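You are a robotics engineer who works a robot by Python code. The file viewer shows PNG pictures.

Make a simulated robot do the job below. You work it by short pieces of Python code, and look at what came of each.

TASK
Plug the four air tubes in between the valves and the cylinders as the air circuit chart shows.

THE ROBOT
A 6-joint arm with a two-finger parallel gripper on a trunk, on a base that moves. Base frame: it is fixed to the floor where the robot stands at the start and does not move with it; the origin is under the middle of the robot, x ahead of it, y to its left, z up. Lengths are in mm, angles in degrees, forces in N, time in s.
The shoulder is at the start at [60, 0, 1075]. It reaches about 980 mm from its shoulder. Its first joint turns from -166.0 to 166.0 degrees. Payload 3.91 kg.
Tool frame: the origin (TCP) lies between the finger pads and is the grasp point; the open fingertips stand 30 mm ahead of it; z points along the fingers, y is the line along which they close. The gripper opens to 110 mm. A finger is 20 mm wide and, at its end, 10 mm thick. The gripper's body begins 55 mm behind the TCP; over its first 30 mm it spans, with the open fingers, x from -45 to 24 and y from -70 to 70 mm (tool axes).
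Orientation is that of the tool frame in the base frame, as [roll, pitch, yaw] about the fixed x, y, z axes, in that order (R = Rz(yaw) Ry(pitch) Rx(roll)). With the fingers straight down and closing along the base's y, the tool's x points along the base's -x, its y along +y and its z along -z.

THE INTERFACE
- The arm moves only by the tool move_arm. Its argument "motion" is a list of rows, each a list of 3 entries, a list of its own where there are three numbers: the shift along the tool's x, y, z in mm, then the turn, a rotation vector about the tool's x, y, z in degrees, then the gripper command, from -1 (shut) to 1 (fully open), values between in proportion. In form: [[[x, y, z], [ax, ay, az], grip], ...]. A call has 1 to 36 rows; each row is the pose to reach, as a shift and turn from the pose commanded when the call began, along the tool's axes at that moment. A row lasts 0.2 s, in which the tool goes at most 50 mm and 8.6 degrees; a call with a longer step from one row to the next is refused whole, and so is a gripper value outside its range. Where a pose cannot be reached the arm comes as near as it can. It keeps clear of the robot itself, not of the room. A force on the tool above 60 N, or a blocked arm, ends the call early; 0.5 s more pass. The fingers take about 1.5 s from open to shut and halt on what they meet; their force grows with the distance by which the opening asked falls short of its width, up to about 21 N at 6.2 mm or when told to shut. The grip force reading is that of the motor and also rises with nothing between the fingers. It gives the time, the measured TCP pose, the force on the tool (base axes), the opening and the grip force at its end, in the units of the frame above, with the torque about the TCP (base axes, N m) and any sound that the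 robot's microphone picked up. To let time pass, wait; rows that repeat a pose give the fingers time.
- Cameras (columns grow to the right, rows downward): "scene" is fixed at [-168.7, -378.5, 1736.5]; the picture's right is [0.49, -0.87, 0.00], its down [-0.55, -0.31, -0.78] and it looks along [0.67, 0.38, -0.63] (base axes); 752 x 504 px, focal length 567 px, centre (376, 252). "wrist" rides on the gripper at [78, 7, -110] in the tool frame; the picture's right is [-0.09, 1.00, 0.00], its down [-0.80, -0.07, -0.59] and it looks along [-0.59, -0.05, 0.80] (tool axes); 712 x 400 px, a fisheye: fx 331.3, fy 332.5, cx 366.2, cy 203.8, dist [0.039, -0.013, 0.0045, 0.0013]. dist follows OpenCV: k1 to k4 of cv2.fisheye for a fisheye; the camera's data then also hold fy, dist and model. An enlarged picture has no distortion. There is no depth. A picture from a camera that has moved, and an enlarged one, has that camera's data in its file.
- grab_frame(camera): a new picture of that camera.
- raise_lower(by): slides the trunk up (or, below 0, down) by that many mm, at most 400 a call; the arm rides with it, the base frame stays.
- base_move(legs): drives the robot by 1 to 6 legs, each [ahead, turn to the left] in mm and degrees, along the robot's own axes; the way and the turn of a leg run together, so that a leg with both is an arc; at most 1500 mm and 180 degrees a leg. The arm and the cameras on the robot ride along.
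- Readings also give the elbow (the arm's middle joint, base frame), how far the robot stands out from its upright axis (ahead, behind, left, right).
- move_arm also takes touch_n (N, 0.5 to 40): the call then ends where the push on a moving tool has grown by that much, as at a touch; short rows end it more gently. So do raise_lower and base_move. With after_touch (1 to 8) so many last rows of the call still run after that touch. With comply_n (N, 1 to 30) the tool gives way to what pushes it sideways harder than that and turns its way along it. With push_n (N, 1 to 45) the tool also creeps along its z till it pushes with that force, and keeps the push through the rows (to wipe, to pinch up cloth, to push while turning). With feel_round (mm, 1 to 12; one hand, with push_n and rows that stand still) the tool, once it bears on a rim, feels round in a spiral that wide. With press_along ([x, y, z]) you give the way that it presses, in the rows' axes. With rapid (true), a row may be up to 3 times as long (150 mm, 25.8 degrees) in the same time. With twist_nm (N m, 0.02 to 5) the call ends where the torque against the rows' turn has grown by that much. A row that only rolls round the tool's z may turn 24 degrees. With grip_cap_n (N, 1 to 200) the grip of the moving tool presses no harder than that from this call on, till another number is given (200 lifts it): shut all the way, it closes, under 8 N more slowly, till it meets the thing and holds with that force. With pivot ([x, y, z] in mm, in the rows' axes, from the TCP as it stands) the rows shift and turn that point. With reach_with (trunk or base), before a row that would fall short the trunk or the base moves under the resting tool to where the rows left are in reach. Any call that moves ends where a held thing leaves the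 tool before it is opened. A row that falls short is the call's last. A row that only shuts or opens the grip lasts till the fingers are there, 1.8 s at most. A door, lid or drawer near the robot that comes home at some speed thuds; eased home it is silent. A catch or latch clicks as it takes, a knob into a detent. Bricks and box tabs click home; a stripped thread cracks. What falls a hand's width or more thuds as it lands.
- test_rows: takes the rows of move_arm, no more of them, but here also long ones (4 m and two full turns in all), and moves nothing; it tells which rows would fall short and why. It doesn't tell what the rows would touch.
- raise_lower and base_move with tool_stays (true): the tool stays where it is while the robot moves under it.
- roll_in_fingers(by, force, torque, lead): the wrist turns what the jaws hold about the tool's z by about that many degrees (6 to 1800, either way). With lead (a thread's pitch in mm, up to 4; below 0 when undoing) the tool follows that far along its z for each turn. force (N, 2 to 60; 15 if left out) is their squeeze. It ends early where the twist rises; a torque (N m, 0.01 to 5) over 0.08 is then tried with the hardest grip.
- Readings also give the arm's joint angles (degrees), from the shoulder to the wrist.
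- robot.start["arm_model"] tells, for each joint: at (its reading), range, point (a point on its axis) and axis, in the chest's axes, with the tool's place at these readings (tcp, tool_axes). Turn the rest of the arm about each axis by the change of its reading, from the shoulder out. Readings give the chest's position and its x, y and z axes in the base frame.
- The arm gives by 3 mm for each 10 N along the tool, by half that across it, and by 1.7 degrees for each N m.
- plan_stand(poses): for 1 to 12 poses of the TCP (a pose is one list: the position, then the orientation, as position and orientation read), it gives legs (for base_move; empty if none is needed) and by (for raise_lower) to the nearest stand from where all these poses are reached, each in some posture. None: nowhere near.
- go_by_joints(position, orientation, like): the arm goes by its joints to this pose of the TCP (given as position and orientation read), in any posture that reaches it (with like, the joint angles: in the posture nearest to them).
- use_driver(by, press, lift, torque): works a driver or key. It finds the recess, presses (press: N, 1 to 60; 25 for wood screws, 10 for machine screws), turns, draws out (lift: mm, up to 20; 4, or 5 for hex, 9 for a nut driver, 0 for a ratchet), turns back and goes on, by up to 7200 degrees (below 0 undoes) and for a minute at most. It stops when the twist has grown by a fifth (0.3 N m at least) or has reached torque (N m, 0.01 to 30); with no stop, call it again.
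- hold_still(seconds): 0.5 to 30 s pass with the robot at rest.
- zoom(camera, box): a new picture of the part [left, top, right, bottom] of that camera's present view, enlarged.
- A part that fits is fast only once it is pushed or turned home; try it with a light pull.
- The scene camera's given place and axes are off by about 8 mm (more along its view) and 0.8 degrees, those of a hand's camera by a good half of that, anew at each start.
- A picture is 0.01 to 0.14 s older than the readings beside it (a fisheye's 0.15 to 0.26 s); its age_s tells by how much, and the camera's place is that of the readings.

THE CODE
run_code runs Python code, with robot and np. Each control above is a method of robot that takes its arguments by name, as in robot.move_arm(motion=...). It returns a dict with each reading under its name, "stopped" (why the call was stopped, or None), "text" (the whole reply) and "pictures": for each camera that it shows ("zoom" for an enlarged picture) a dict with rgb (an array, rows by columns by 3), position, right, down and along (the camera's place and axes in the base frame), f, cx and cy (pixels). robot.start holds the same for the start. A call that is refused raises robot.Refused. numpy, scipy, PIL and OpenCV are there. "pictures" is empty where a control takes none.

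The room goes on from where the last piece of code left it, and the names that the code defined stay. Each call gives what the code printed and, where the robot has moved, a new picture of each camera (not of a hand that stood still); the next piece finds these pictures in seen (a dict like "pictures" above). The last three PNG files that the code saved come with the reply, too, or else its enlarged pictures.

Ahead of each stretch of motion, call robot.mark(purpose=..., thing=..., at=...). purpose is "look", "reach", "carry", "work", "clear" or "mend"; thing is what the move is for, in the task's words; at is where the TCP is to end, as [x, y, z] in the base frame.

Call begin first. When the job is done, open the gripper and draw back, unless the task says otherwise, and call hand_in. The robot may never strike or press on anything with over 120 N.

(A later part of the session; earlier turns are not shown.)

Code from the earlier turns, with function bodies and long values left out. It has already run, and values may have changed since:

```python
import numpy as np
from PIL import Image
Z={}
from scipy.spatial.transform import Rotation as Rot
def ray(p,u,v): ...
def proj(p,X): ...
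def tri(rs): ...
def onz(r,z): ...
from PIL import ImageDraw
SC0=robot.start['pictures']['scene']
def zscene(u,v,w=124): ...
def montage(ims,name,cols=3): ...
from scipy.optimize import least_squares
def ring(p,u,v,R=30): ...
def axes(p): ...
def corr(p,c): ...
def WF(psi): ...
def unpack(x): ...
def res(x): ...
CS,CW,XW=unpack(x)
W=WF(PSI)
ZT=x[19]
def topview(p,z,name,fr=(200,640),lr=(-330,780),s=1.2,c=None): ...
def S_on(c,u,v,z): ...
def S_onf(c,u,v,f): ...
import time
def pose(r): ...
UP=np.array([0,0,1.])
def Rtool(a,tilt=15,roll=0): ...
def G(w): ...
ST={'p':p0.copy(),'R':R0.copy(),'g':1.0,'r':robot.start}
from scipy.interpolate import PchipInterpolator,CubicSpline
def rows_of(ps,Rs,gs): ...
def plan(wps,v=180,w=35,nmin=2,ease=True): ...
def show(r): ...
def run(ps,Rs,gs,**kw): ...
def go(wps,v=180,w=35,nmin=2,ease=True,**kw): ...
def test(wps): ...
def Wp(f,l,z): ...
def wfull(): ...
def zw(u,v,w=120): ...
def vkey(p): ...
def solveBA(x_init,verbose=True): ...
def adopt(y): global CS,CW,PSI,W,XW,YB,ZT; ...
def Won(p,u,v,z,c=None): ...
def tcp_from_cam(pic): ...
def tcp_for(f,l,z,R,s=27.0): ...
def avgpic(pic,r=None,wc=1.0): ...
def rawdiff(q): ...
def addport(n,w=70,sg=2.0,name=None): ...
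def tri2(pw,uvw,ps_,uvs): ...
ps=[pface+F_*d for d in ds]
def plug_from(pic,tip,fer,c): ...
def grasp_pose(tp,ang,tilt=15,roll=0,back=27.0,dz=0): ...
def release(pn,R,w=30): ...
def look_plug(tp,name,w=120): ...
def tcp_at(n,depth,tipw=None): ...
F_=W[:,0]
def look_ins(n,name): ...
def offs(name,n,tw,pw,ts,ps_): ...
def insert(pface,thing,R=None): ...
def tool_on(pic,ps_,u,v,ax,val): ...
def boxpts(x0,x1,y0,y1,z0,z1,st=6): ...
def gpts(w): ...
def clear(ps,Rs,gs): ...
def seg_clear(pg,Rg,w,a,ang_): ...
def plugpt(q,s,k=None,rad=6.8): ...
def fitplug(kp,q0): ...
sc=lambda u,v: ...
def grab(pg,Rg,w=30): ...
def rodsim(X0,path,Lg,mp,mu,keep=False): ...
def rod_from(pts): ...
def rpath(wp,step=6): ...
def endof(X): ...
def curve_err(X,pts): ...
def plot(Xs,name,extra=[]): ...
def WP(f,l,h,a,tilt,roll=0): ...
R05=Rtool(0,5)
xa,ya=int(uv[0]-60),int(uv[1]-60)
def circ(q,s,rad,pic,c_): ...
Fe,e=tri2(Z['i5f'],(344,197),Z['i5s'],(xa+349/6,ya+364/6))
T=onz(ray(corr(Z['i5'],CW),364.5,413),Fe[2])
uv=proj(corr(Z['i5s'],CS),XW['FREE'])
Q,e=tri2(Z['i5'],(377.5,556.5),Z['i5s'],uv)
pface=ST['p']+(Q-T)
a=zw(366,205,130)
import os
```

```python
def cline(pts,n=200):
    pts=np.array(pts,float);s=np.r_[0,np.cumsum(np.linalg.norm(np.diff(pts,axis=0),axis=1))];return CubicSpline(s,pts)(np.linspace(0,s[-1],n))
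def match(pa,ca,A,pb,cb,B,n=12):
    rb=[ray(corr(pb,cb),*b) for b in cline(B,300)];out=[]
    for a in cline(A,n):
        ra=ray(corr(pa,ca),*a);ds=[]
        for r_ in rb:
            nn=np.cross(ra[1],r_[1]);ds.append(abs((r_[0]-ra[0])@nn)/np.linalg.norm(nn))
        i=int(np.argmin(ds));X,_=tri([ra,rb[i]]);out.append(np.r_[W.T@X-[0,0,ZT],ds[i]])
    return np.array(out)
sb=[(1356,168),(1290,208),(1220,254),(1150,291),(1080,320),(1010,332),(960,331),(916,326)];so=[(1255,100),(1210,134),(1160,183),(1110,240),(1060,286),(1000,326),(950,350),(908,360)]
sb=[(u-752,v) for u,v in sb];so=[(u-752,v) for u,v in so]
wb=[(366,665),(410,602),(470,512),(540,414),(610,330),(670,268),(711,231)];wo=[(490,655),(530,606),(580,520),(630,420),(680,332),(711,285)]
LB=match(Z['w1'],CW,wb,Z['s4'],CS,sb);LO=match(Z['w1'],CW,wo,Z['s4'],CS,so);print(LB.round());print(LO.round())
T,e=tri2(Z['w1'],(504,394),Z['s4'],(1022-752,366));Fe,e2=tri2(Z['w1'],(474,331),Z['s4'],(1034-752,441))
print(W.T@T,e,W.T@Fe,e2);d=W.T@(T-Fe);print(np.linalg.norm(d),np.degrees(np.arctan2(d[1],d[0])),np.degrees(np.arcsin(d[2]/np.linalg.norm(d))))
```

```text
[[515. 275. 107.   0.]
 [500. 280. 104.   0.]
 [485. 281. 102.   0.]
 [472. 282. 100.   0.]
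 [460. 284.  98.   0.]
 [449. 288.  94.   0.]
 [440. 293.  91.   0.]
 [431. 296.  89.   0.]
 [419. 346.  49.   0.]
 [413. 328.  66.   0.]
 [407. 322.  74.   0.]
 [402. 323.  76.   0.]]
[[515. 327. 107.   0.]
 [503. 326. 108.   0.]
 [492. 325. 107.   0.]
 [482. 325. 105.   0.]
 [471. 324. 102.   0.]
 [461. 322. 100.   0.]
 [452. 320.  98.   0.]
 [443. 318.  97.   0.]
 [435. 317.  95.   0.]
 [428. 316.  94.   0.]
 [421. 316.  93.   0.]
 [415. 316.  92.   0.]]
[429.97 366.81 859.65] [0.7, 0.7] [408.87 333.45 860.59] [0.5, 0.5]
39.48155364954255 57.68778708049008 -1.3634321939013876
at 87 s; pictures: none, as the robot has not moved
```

```python
AM=robot.start['arm_model']
def fk(q,chest):
    T=np.eye(4)
    for i in range(7):
        ax=np.array(AM['axis'][i],float)
        if not ax.any():continue
        R=Rot.from_rotvec(ax/np.linalg.norm(ax)*np.radians(q[i]-AM['at'][i])).as_matrix();pt=np.array(AM['point'][i])
        A=np.eye(4);A[:3,:3]=R;A[:3,3]=pt-R@pt;T=T@A
    return T[:3,:3]@AM['tcp']+T[:3,3]+chest,T[:3,:3]@np.array(AM['tool_axes']).T
def ikpath(ps,Rs,dz=0,q=None):
    q=np.array(ST['r']['joint angles'] if q is None else q,float);ch=np.array(ST['r']['chest position'])+[0,0,dz];out=[]
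    for p,R in zip(ps,Rs):
        def f(q):
            a,B=fk(q,ch);return np.r_[a-p,3*Rot.from_matrix(R.T@B).as_rotvec(degrees=True),q[2]]
        q=least_squares(f,q).x;out.append(q)
    return np.array(out)
LEG=np.vstack([cline([LB[i,:3] for i in(0,3,5,7,11)]+[(385,347,68),(370,385,62)],60),cline([LO[i,:3] for i in(0,4,8,11)]+[(385,320,84),(352,340,74),(330,375,68)],60)])+[0,0,ZT]
def legclear(ps,Rs,gs,L=None):
    L=LEG if L is None else L;best=(1e9,)
    for i,(p,R,g) in enumerate(zip(ps,Rs,gs)):
        A=(L@W.T-p)@R;w=max((g+1)*55,11)
        for nm,lo,hi in[('body',[-24,-57,-105],[24,57,-55]),('box',[-45,-18,-100],[-24,18,-68]),('cam',[62,-12,-145],[104,26,-95]),('fing',[-10,-w/2-17,-55],[10,w/2+17,30])]:
            a=np.maximum(np.array(lo)-A,A-np.array(hi));d=(np.linalg.norm(np.maximum(a,0),axis=1)+np.minimum(a.max(1),0)).min()-3
            if d<best[0]:best=(round(float(d)),nm,i)
    return best
tp=np.array([431.5,369,856.2]);ang=57.6
for tilt,back in((25,25),(30,24),(35,23.2),(40,22.5)):
    pg,Rg=grasp_pose(tp,ang,tilt=tilt,back=back,dz=.3)
    print(tilt,legclear([pg],[Rg],[G(26)]))
    for dz in(0,-120):
        Rc=Rtool(0,tilt);pc=XW['cB']-F_*10-Rc[:,2]*30
        a=ikpath([pg],[Rg],dz,[-20,20,0,120,20,30,-30])[0];b=ikpath([pc],[Rc],dz,[-5,20,0,120,-20,30,40])[0];print('   ',dz,a.round(),b.round())
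```

```text
25 (-12, 'body', 0)
    0 [-24.  30.   0. 130. -63.  -9.  46.] [ -7.  18.   0. 126. -35.  16.  54.]
    -120 [-24.  14.  -0. 127.  28.  17. -44.] [ -7.   6.   0. 118. -17.  33.  34.]
30 (-11, 'body', 0)
    0 [-24.  30.  -0. 133. -40. -15.  22.] [ -8.  17.   0. 129. -63.  12.  83.]
    -120 [-24.  13.  -0. 131.  52.  12. -68.] [ -8.   5.   0. 122. -25.  27.  42.]
35 (-9, 'body', 0)
    0 [-23.  31.   0. 136. -31. -23.  12.] [ -9.  17.   0. 132. -98.  13. 118.]
    -120 [ -23.   13.    0.  134.   89.   11. -106.] [ -9.   4.   0. 125. -37.  23.  55.]
40 (-5, 'body', 0)
    0 [-22.  32.  -0. 138. -27. -31.   7.] [ -10.   17.   -0.  135. -121.   18.  142.]
    -120 [-22.  13.   0. 137. -61. -15.  44.] [-10.   3.   0. 129. -55.  19.  73.]
at 87 s; pictures: none, as the robot has not moved
```

```python
print('mount plate corner',[Won(SC0,330,500,z,CS).round() for z in(800,860,900)],[Won(SC0,262,462,z,CS).round() for z in(800,860,900)])
pg,Rg=grasp_pose(tp,ang,tilt=25,back=25.5,dz=.3)
dv=W@[np.cos(np.radians(ang)),np.sin(np.radians(ang)),0]
DZ=180
pre=pg-dv*58+UP*24
hi=pre+UP*DZ;print(W.T@pg,W.T@pre,legclear([pre],[Rg],[G(26)]))
wps=[(ST['p']+F_*2-R05[:,2]*30+Wp(-10,0,0),R05,G(28)),(Wp(455,130,1094),Rtool(20,13),G(28)),(hi,Rg,G(26))]
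pl=plan(wps,200,38);clear(*pl);print(ikpath(*pl[:2])[::2].round())
qq=ikpath(*pl[:2])[-1]
R25=Rtool(0,25)
seq=[(pre,Rg),(pg,Rg),(pre,Rg),(Wp(385,215,950),Rtool(38,25)),(Wp(440,175,978),Rtool(12,25)),(XW['cB']-F_*20-R25[:,2]*28,R25)]
print(ikpath(*zip(*seq),dz=-DZ,q=qq).round());test(wps)
```

```text
mount plate corner [array([223.,   2., 800.]), array([204., -24., 860.]), array([192., -42., 900.])] [array([185., 143., 800.]), array([168., 107., 860.]), array([158.,  84., 900.])]
[411.29 337.15 882.38] [380.21 288.18 906.38] (21, 'fing', 0)
12 rows; clearance {'wall': (37, 0), 'clampcyl': (16, 0)}
[[ 11.  12.  -0. 114.  -0.  49.   4.]
 [  8.   6.  -0. 118.   0.  49.   1.]
 [ -1.   0.  -0. 125.   2.  42.  -6.]
 [ -9.  -2.   0. 128.   4.  37. -12.]
 [-16.  -3.   0. 130.  10.  32. -22.]
 [-21.  -2.   0. 131.  17.  29. -34.]]
[[-21.  -1.   0. 130.  19.  29. -36.]
 [-24.   8.   0. 124.  18.  26. -33.]
 [-21.  -1.   0. 130.  19.  29. -36.]
 [-15. -11.  -0. 132.   6.  34. -13.]
 [-11.  -8.   0. 125.  -9.  39.  19.]
 [ -8.   2.  -0. 114. -14.  42.  31.]]
every row is in reach
at 87 s; pictures: scene, wrist
```

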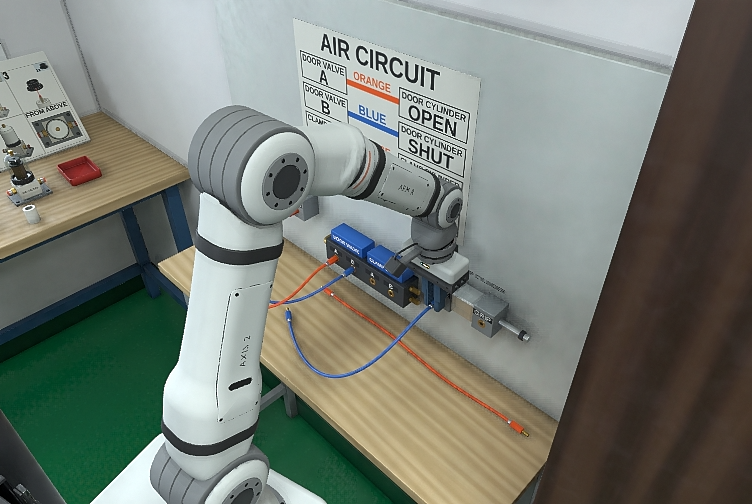

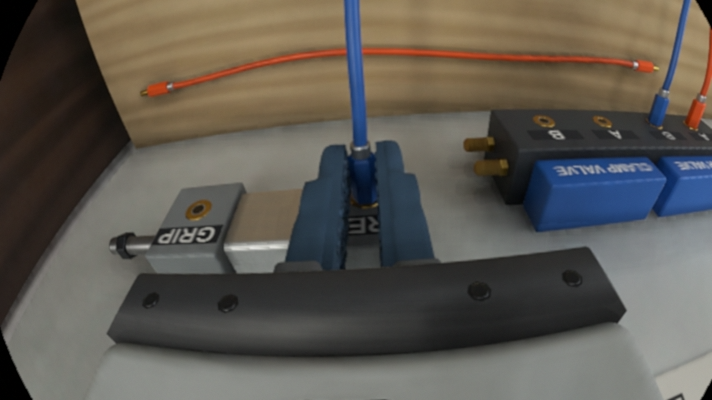

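```python
robot.mark(purpose='clear',thing='blue air tube, first plug',at=[float(v) for v in pface+F_*13-R05[:,2]*35])
r=release(pface+F_*12.6,R05,28)
wps[0]=(ST['p']-R05[:,2]*30+Wp(-8,0,0),R05,G(28))
robot.mark(purpose='reach',thing='blue air tube, second plug, under the door tubes',at=[float(v) for v in pg])
r=go(wps,v=200,w=38);time.sleep(.5)
q=avgpic(wfull());uv=proj(corr(q,CW),W@tp);print(uv)
Z['p7']=avgpic(zw(uv[0],uv[1],160));print(proj(corr(Z['p7'],CW),W@tp))
im=Image.fromarray(Z['p7']['rgb']);d=ImageDraw.Draw(im)
for a in LEG[::2]:
    u,v=proj(corr(Z['p7'],CW),W@a);d.ellipse([u-2,v-2,u+2,v+2],fill='yellow')
im.save('m1.png')
```

```text
t 87.5 stop None TCPw [ 526.77   42.74 1047.3 ] err [ 0.67  0.51 -1.22] rot 0.23 Fw [0.21 0.78 0.  ] T [-0.    0.01  0.01] w 27.9 0.0 q [11.2, 14.6, 0.0, 113.7, -0.5, 46.6, 3.6] {}
t 90.4 stop None TCPw [ 380.61  287.68 1086.8 ] err [ 0.4  -0.5   0.42] rot 0.1 Fw [-0.57 -1.39  0.5 ] T [-0.03  0.    0.01] w 26.5 0.1 q [-21.2, -1.3, 0.0, 130.3, 18.9, 29.0, -36.5] {}
[362.82  51.05]
[361.11 268.69]
at 90 s; pictures: scene, wrist, m1.png
```

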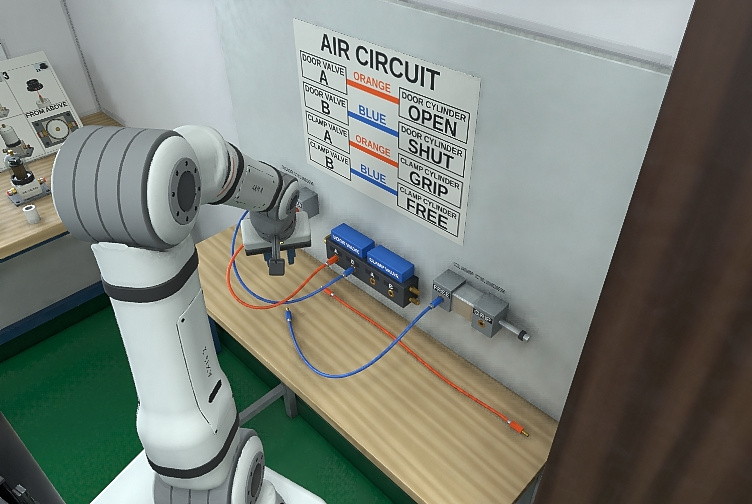

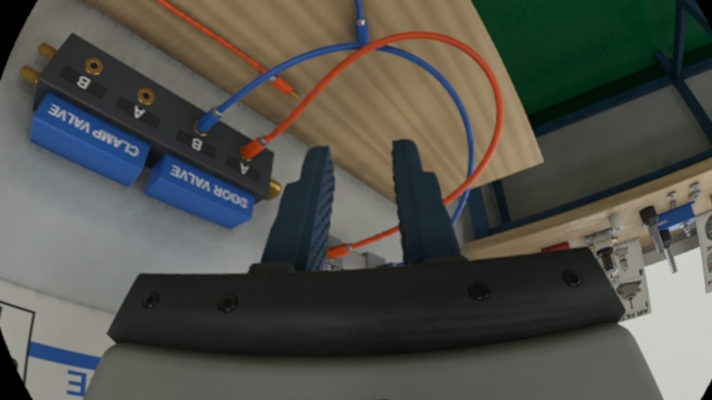

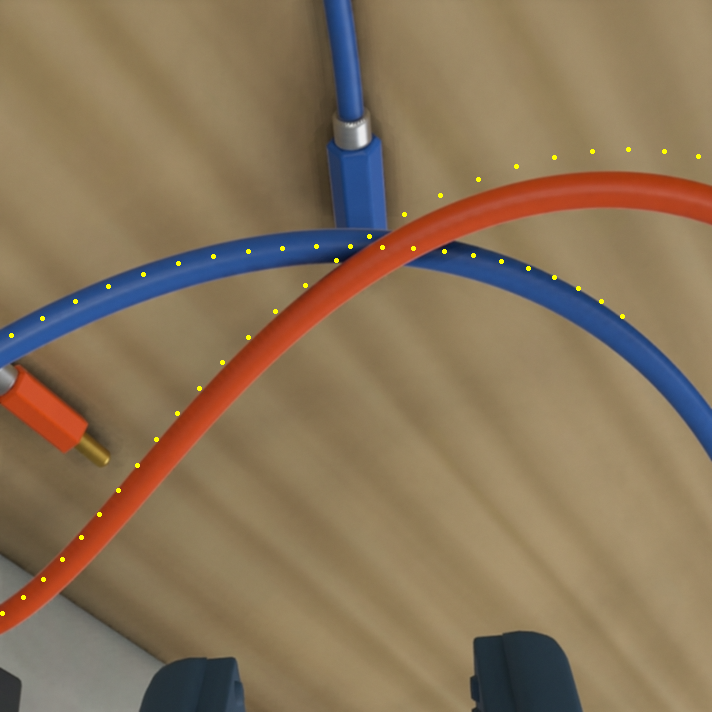

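```python
def trunk(by):
    r=robot.raise_lower(by=by);ST['r']=r;ST['p']=ST['p']+UP*by;show(r);print([l for l in r['text'].split('\n') if 'trunk' in l or 'chest pos' in l]);return r
r=trunk(-DZ);time.sleep(.5)
look_plug(tp,'p8',w=110);Z['e2']=zscene(295,320,124)
montage([Z['p8']['rgb'],Z['e2']['rgb']],'m1.png',2)
```

```text
t 93.1 stop None TCPw [380.5  286.93 906.8 ] err [ 0.29 -1.25  0.42] rot 0.27 Fw [ 0.49 -0.29  0.3 ] T [-0.   -0.03  0.04] w 26.5 0.0 q [-21.2, -1.2, 0.0, 130.4, 19.2, 28.8, -36.7] {}
['trunk travel left (down, up): [-320.0, 290.0]', 'chest position: [-0.8, -0.3, 896.2]']
cam [-0.27 -1.83  0.92] [-0.   -0.07  0.05]
read [ 0.29 -1.25  0.42] [ 0.02 -0.1   0.25]
pred tip [359.1  456.78]
at 93 s; pictures: scene, wrist, m1.png
```

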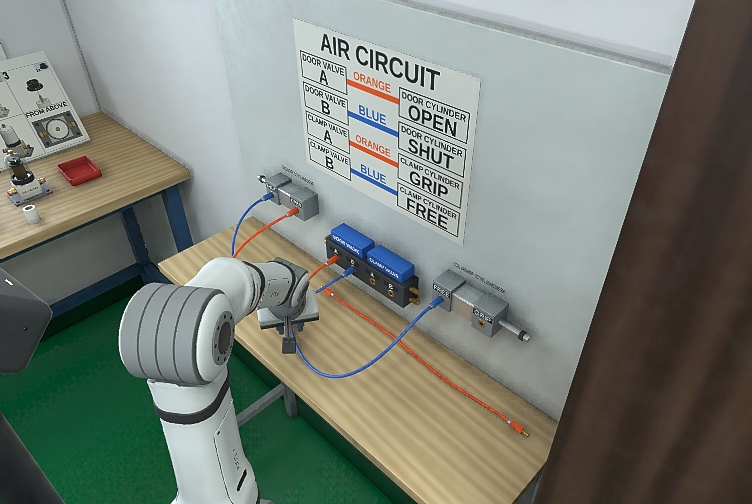

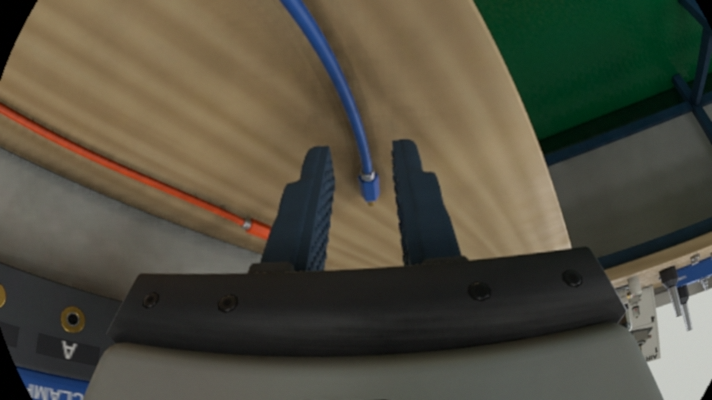

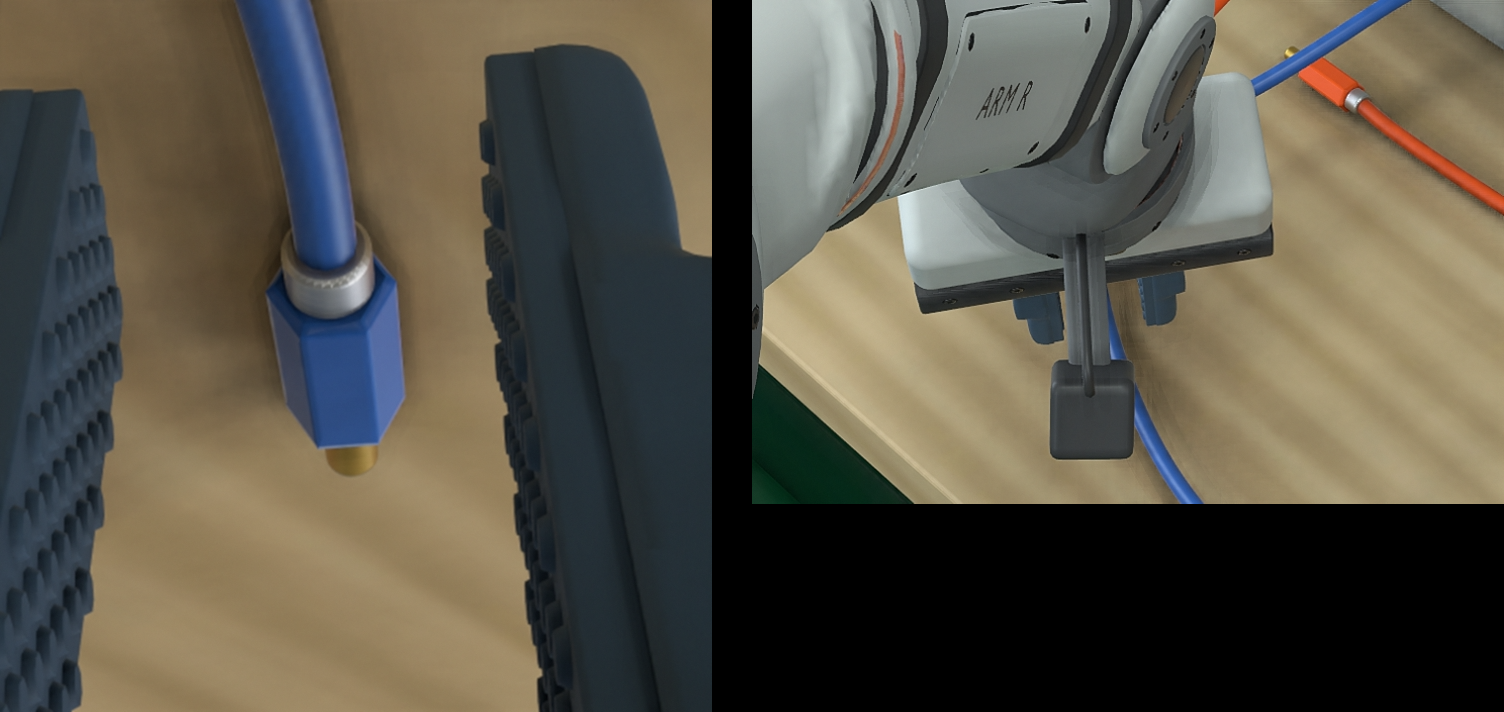

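```python
kp=[(Z['p8'],CW,13,3,(287,406),2),(Z['p8'],CW,13,2,(316,446),2),(Z['p8'],CW,13,1,(378,442),2),(Z['p8'],CW,13,0,(405,399),2),(Z['p8'],CW,36,3,(267,292),2),(Z['p8'],CW,36,0,(397,278),2),(Z['p8'],CW,.5,None,(352,457),4),
(Z['p7'],CW,36,3,(328,145),2),(Z['p7'],CW,36,0,(382,140),2),(Z['s4'],CS,.5,None,(270,367),1.5),(Z['s4'],CS,42,None,(282,443),1.5)]
q=fitplug(kp,[431,368,856,57,0,0])
pg,Rg=grasp_pose(q[:2],q[3],tilt=25,back=25.8,dz=.3);print(W.T@pg)
assert abs(q[4])<4 and abs(q[2]-856.5)<2.5
dv=W@[np.cos(np.radians(q[3])),np.sin(np.radians(q[3])),0]
ps,Rs,gs=plan([(pg-dv*22+UP*8,Rg,G(26)),(pg,Rg,G(25))],v=70)
ps+=[pg,pg];Rs+=[Rg,Rg];gs+=[G(25),-1]
r=run(ps,Rs,gs);time.sleep(.6)
Z['g6']=avgpic(zw(362,178,100));rawdiff(Z['g6'])
```

```text
fit [435.06 372.48 853.51  56.5    0.43  -0.74] sd [0.42 0.56 0.47 0.64 0.78 1.48] res [-1.7 -0.5  0.6  1.6  0.8  1.2  0.9 -1.8 -0.2 -1.   2.2  0.7 -0.4 -0.5 -4.4  0.5 -3.2  0.4  2.5 -0.5  1.5  2.6]
[414.07 340.77 882.38]
Traceback (most recent call last):
  File "code60", line 6, in <module>
    assert abs(q[4])<4 and abs(q[2]-856.5)<2.5
           ^^^^^^^^^^^^^^^^^^^^^^^^^^^^^^^^^^^
AssertionError
at 93 s; pictures: none, as the robot has not moved
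```

```python
def fitflat(kp,q0):
    def f(a):
        q=np.r_[a[:2],ZT+6.2,a[2],0,a[3]];r=[]
        for pic,c,s,k,uv,sg in kp: r+=list((proj(corr(pic,c),plugpt(q,s,k))-uv)/sg)
        return r
    S=least_squares(f,q0,loss='soft_l1');a=S.x;print('fit',a,'res',np.round(S.fun,1));return np.r_[a[:2],ZT+6.2,a[2],0,a[3]]
q=fitflat(kp[:7],[431,368,57,0]);q2=fitflat(kp[7:],[431,368,57,0])
pg,Rg=grasp_pose(q[:2],q[3],tilt=25,back=26.2,dz=.3);print(W.T@pg)
dv=W@[np.cos(np.radians(q[3])),np.sin(np.radians(q[3])),0]
r=go([(pg-dv*22+UP*8,Rg,G(26)),(pg,Rg,G(25))],v=70);time.sleep(.4)
Z['g6']=avgpic(zw(362,178,100));rawdiff(Z['g6'])
```

```text
fit [432.28 368.59  57.21  -0.56] res [-2.8  0.  -0.2  2.7  0.8  2.2  1.3 -1.6 -3.1 -1.   1.2  0.2 -0.2 -0.2]
fit [432.85 371.66  56.46  -0.51] res [-1.7  0.  -0.1  0.  -0.3 -1.4 -1.4  1.5]
[411.47 336.29 882.38]
t 95.1 stop None TCPw [411.05 335.82 883.4 ] err [-0.42 -0.47  1.02] rot 0.39 Fw [-1.79 -0.67  0.6 ] T [ 0.   -0.05 -0.02] w 25.6 0.5 q [-24.4, 7.9, 0.0, 124.2, 18.1, 24.8, -32.9] {}
cam [-1.12 -1.54  0.27] [ 0.13 -0.33 -0.02]
read [-0.42 -0.47  1.02] [ 0.18 -0.3   0.17]
at 95 s; pictures: scene, wrist, 171_zoom.png
```

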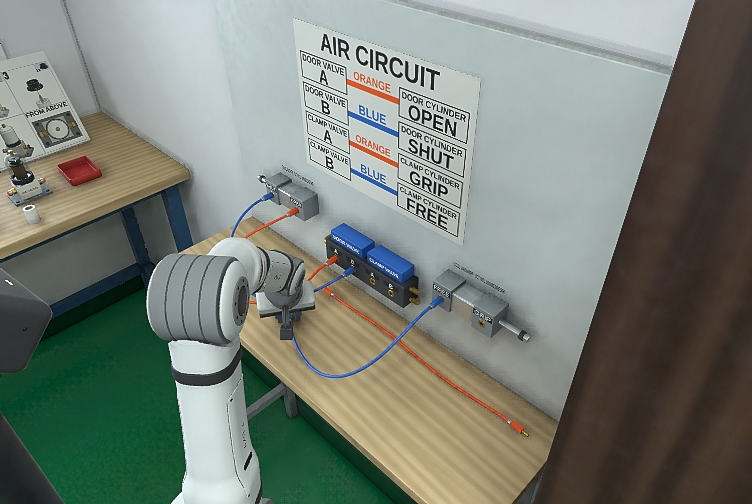

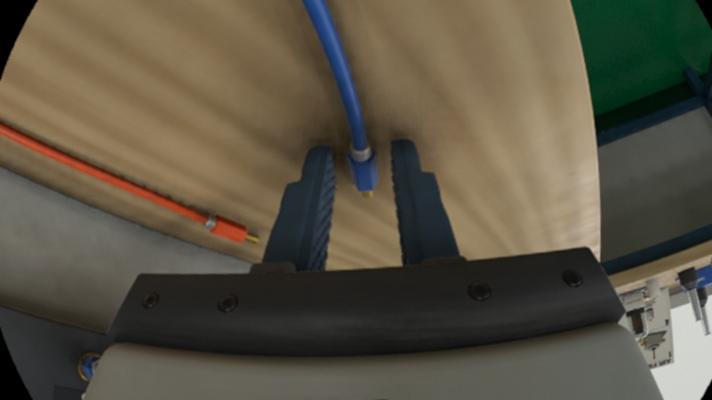

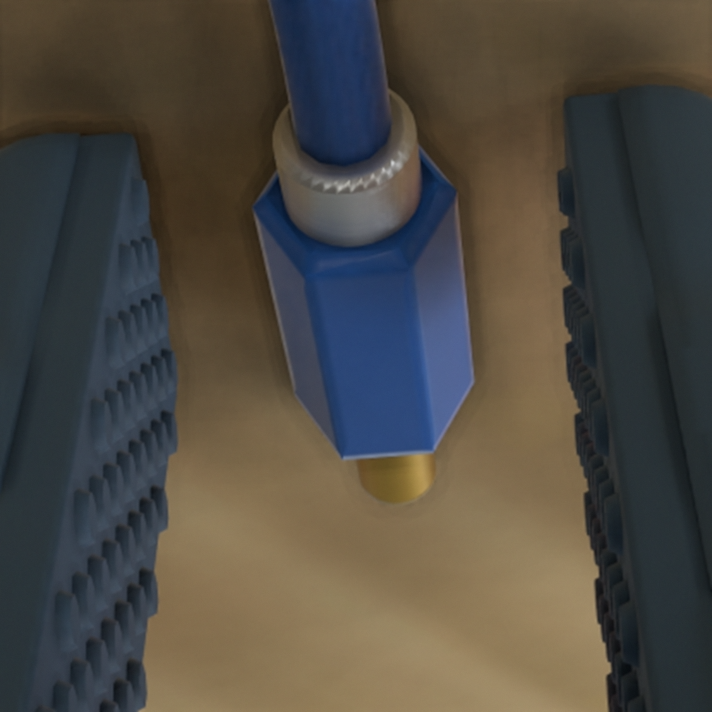

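```python
g=Z['g6'];kp=[(g,CW,13,3,(294,391),2),(g,CW,13,2,(341,458),2),(g,CW,13,1,(434,452),2),(g,CW,13,0,(474,380),2),(g,CW,36,3,(254,207),2),(g,CW,36,0,(457,192),2)]
q=fitflat(kp,[431,368,57,0]);p,R=g['tcp'];T=W@q[:3]
out_=dv@(T-p-R@[-10,0,30]);print('stem tip past finger corner',out_,'tip from TCP',dv@(T-p),(T-p)[2],'low corner above table',(p+R@[10,0,30])[2]-ZT)
if 15<out_<20:
    r=run([ST['p']-UP*.4]*2,[Rg]*2,[G(21),-1]);time.sleep(.6);Z['g6b']=avgpic(zw(362,178,100))
```

```text
fit [433.43 371.18  58.12   1.51] res [-0.8  0.9 -0.7  1.3  0.6  1.4  3.3  0.5 -4.5 -2.3  1.  -2.2]
stem tip past finger corner 20.237539582358238 tip from TCP 42.06359272146382 -26.545733551141097 low corner above table 1.3438843169950587
at 95 s; pictures: none, as the robot has not moved
```

```python
pg2=ST['p']+dv*3.2-UP*.5
r=run([pg2]*3,[Rg]*3,[G(25),G(21),-1]);time.sleep(.6);Z['g6b']=avgpic(zw(362,178,100));rawdiff(Z['g6b'])
```

```text
t 96.2 stop None TCPw [414.45 337.43 880.9 ] err [ 1.25 -1.55 -0.98] rot 0.27 Fw [-2.96 -0.15 -0.8 ] T [ 0.   -0.08 -0.01] w 11.4 21.5 q [-24.6, 8.5, 0.0, 123.4, 17.2, 25.3, -31.9] {}
cam [-0.99 -1.7  -1.1 ] [0.35 0.1  0.15]
read [ 1.25 -1.55 -0.98] [0.08 0.2  0.17]
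at 96 s; pictures: scene, wrist, 174_zoom.png
```

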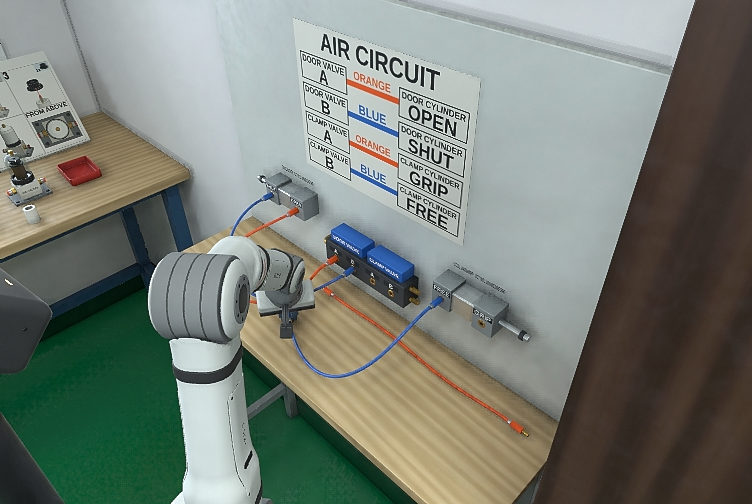

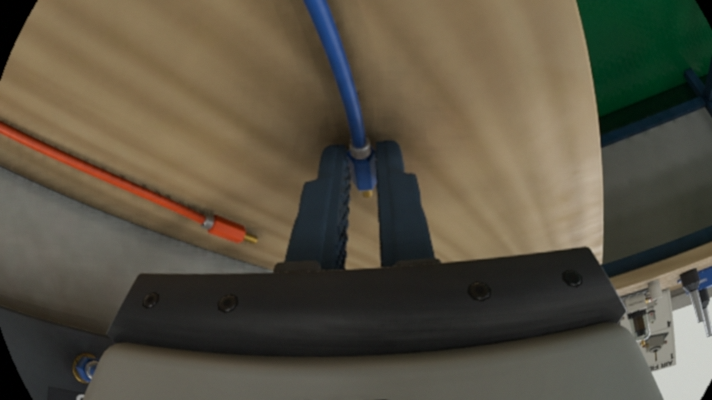

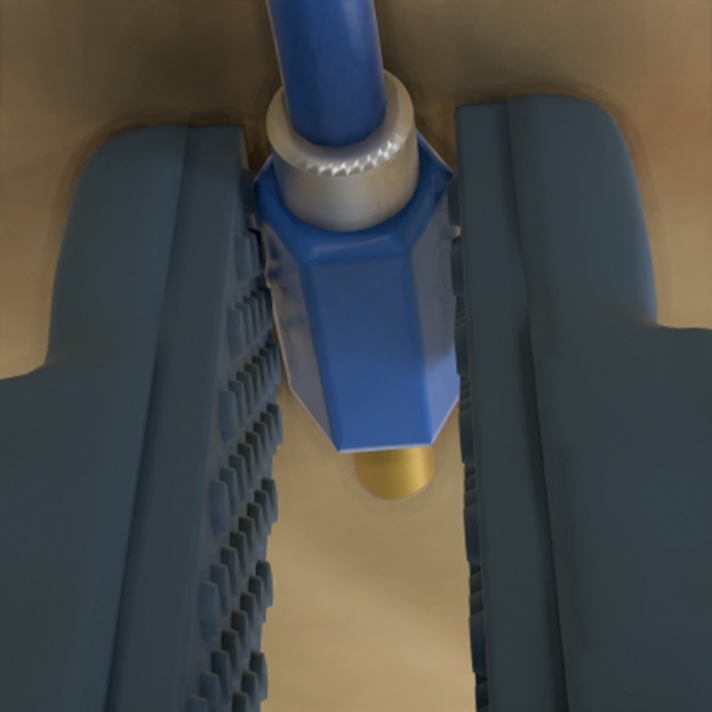

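```python
TIPW=np.array([39.5,0,-25.3])
wps=[(ST['p']-dv*28+UP*7,Rg,-1),(Wp(385,262,905),Rtool(50,25),-1),(Wp(405,200,955),Rtool(27,25),-1),(Wp(450,171,978),Rtool(7,25),-1),(tcp_at('cB',-22),R25,-1)]
pl=plan(wps,140,32);clear(*pl);print([legclear([a],[b],[c])[0] for a,b,c in zip(*pl)])
robot.mark(purpose='carry',thing='blue air tube, second plug, to clamp valve B',at=[float(v) for v in tcp_at('cB',13)])
r=go(wps,v=140,w=32);time.sleep(.5);look_ins('cB','i6')
```

```text
14 rows; clearance {'valve': (40, 13)}
[-6, 4, 24, 41, 51, 53, 57, 64, 71, 76, 79, 83, 83, 83]
t 99.4 stop None TCPw [484.59 163.61 980.3 ] err [-0.45 -2.92 -1.05] rot 0.36 Fw [0.51 0.03 0.  ] T [-0.01 -0.01  0.02] w 11.4 20.9 q [-8.9, -2.1, 0.0, 118.5, -14.3, 41.3, 32.5] {}
cam [-1.02 -2.72 -1.02] [-0.18  0.1   0.11]
read [-0.45 -2.92 -1.05] [-0.32 -0.    0.16]
pred wrist tip [362.78 300.2 ] port [395.63 406.71]
pred scene tip [1047.1   402.46] port [1219.16  250.48]
at 99 s; pictures: scene, wrist, m1.png
```

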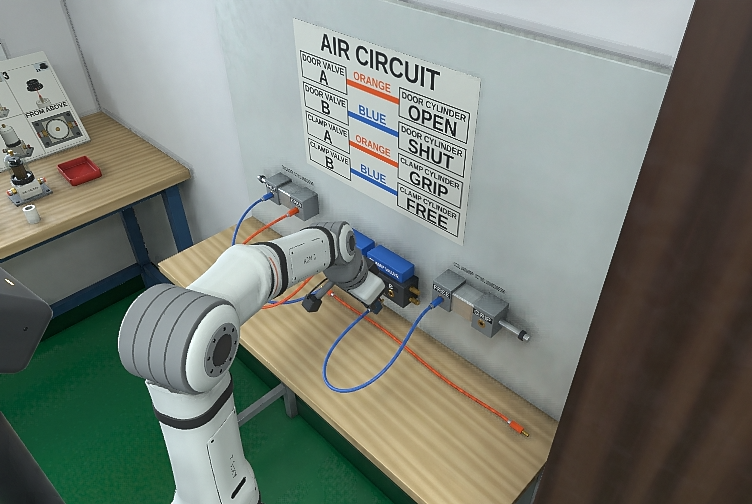

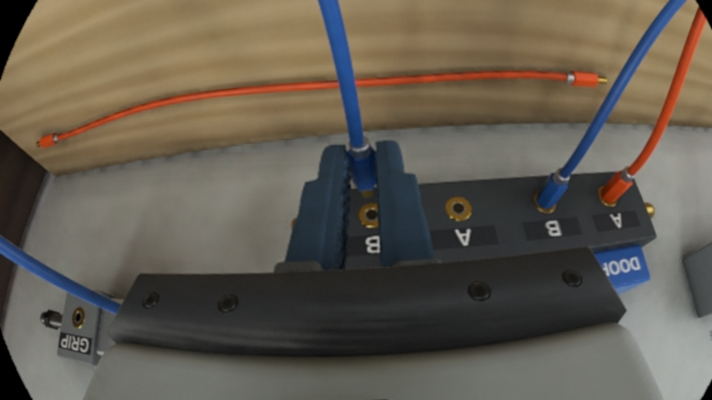

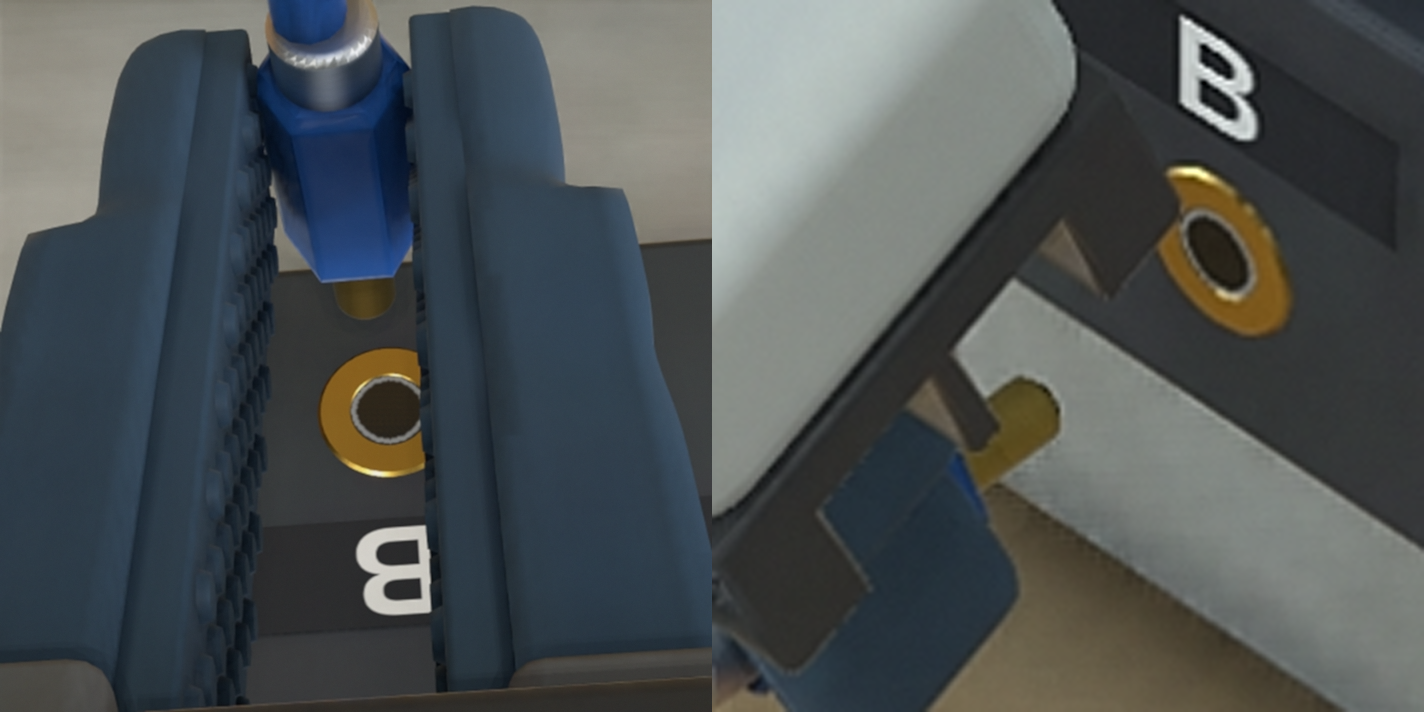

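```python
pface=offs('i6','cB',(364.5,298),(391,412.5),(1040,406),(1220,251))
r=go([(pface-F_*7,R25,-1)],v=40,nmin=3);time.sleep(.5);look_ins('cB','i6')
```

```text
tip [523.38 164.82 955.43] [0.1, 0.1] port [545.99 165.94 956.89] [0.1, 0.1] model [546.54 166.53 956.05]
diff [22.61  1.13  1.46] tip from TCP [ 38.83   0.17 -25.23]
finger front corner behind tip 17.097411793930586
t 100.5 stop None TCPw [500.18 166.85 982.3 ] err [-0.47 -0.81 -0.51] rot 0.47 Fw [-0.03  0.1  -0.5 ] T [-0.    0.01  0.01] w 11.4 20.8 q [-8.2, -0.1, 0.0, 116.1, -13.7, 41.6, 31.3] {}
cam [-0.51 -0.81  0.46] [-0.28  0.13  0.04]
read [-0.47 -0.81 -0.51] [-0.42  0.1   0.16]
pred wrist tip [362.25 300.59] port [360.76 321.61]
pred scene tip [1158.15  274.23] port [1219.16  250.48]
at 101 s; pictures: scene, wrist, m1.png
```

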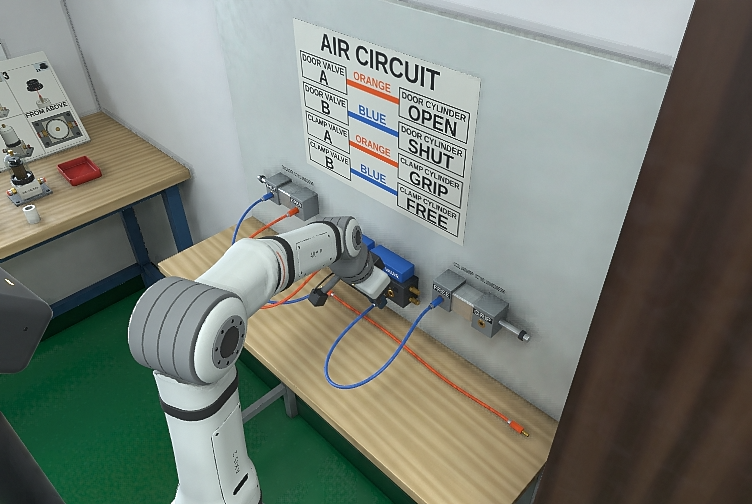

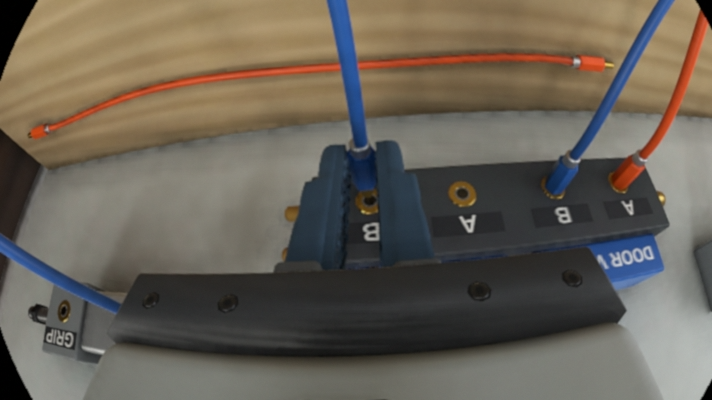

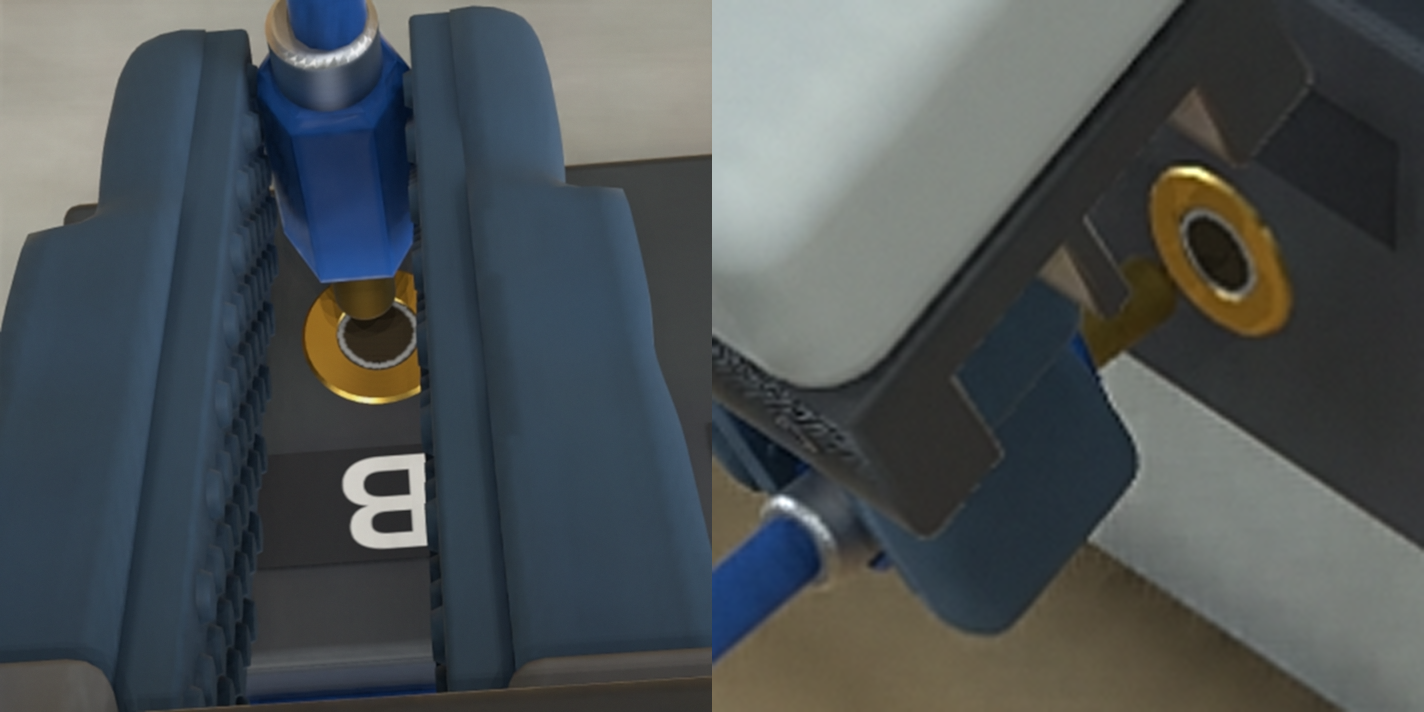

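```python
pface=offs('i6','cB',(364.5,298),(379,339),(1157,286),(1220,251))
d_=W.T@(pface-ST['p']);assert abs(d_[1])<2 and abs(d_[2])<2
def insert(pface,thing,R=None):
    robot.mark(purpose='work',thing=thing,at=[float(v) for v in pface+F_*13])
    d0=F_@(ST['p']-pface);lat=ST['p']-pface-F_*d0
    ds=list(np.linspace(d0,-4,int(np.ceil((-4-d0)/4.6))+1)[1:])+[-1.5,.5,2.5,4.5,6.5,8.3,10,11.5,13,14.3,15.5,16.5,17.3]
    ps=[pface+F_*d+(lat*max(0,(-9-d)/(-9-d0)) if d0<-12 else 0) for d in ds]
    r=run(ps,[R]*len(ps),[-1]*len(ps),touch_n=20)
    dep=F_@(pose(r)[0]-pface);print('depth',round(dep,1),'heard',r.get('heard'))
    if r['stopped'] or not r.get('heard'): return False
    ds=[13.5,11,9.5,9.5,9.5]
    r=run([pface+F_*d for d in ds],[R]*len(ds),[-1]*len(ds))
    print('pull: depth',round(F_@(pose(r)[0]-pface),1),[l for l in r['text'].split('\n') if 'mean' in l or 'heard' in l])
    return True
ok=insert(pface,'blue air tube, push second plug into clamp valve B and check it',R25)
a=zw(366,205,130);Z['e']=zscene(510,420,124);montage([a['rgb'],Z['e']['rgb']],'m1.png',2)
```

```text
tip [539.66 167.13 956.88] [0.4, 0.4] port [547.52 167.53 956.45] [1.3, 1.3] model [546.54 166.53 956.05]
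diff [ 7.86  0.41 -0.43] tip from TCP [ 39.34   0.01 -25.92]
finger front corner behind tip 17.624967846146177
t 103.6 stop None TCPw [520.95 166.48 980.6 ] err [-4.87 -1.59 -1.78] rot 0.82 Fw [-12.36  -0.95  -1.7 ] T [ 0.06  0.32 -0.05] w 11.4 21.0 q [-7.0, 3.0, 0.0, 112.6, -12.8, 42.4, 29.5] {'heard': 'snap'}
depth 12.4 heard snap
t 104.6 stop None TCPw [520.36 166.74 979.7 ] err [ 2.35 -1.33 -2.68] rot 0.29 Fw [ 6.14 -0.57 -3.3 ] T [-0.01 -0.07 -0.04] w 11.4 20.9 q [-7.3, 2.4, 0.0, 113.6, -13.7, 41.2, 30.5] {}
pull: depth 11.8 ['mean force: [5.02, -2.16, -2.04]']
at 105 s; pictures: scene, wrist, m1.png
```

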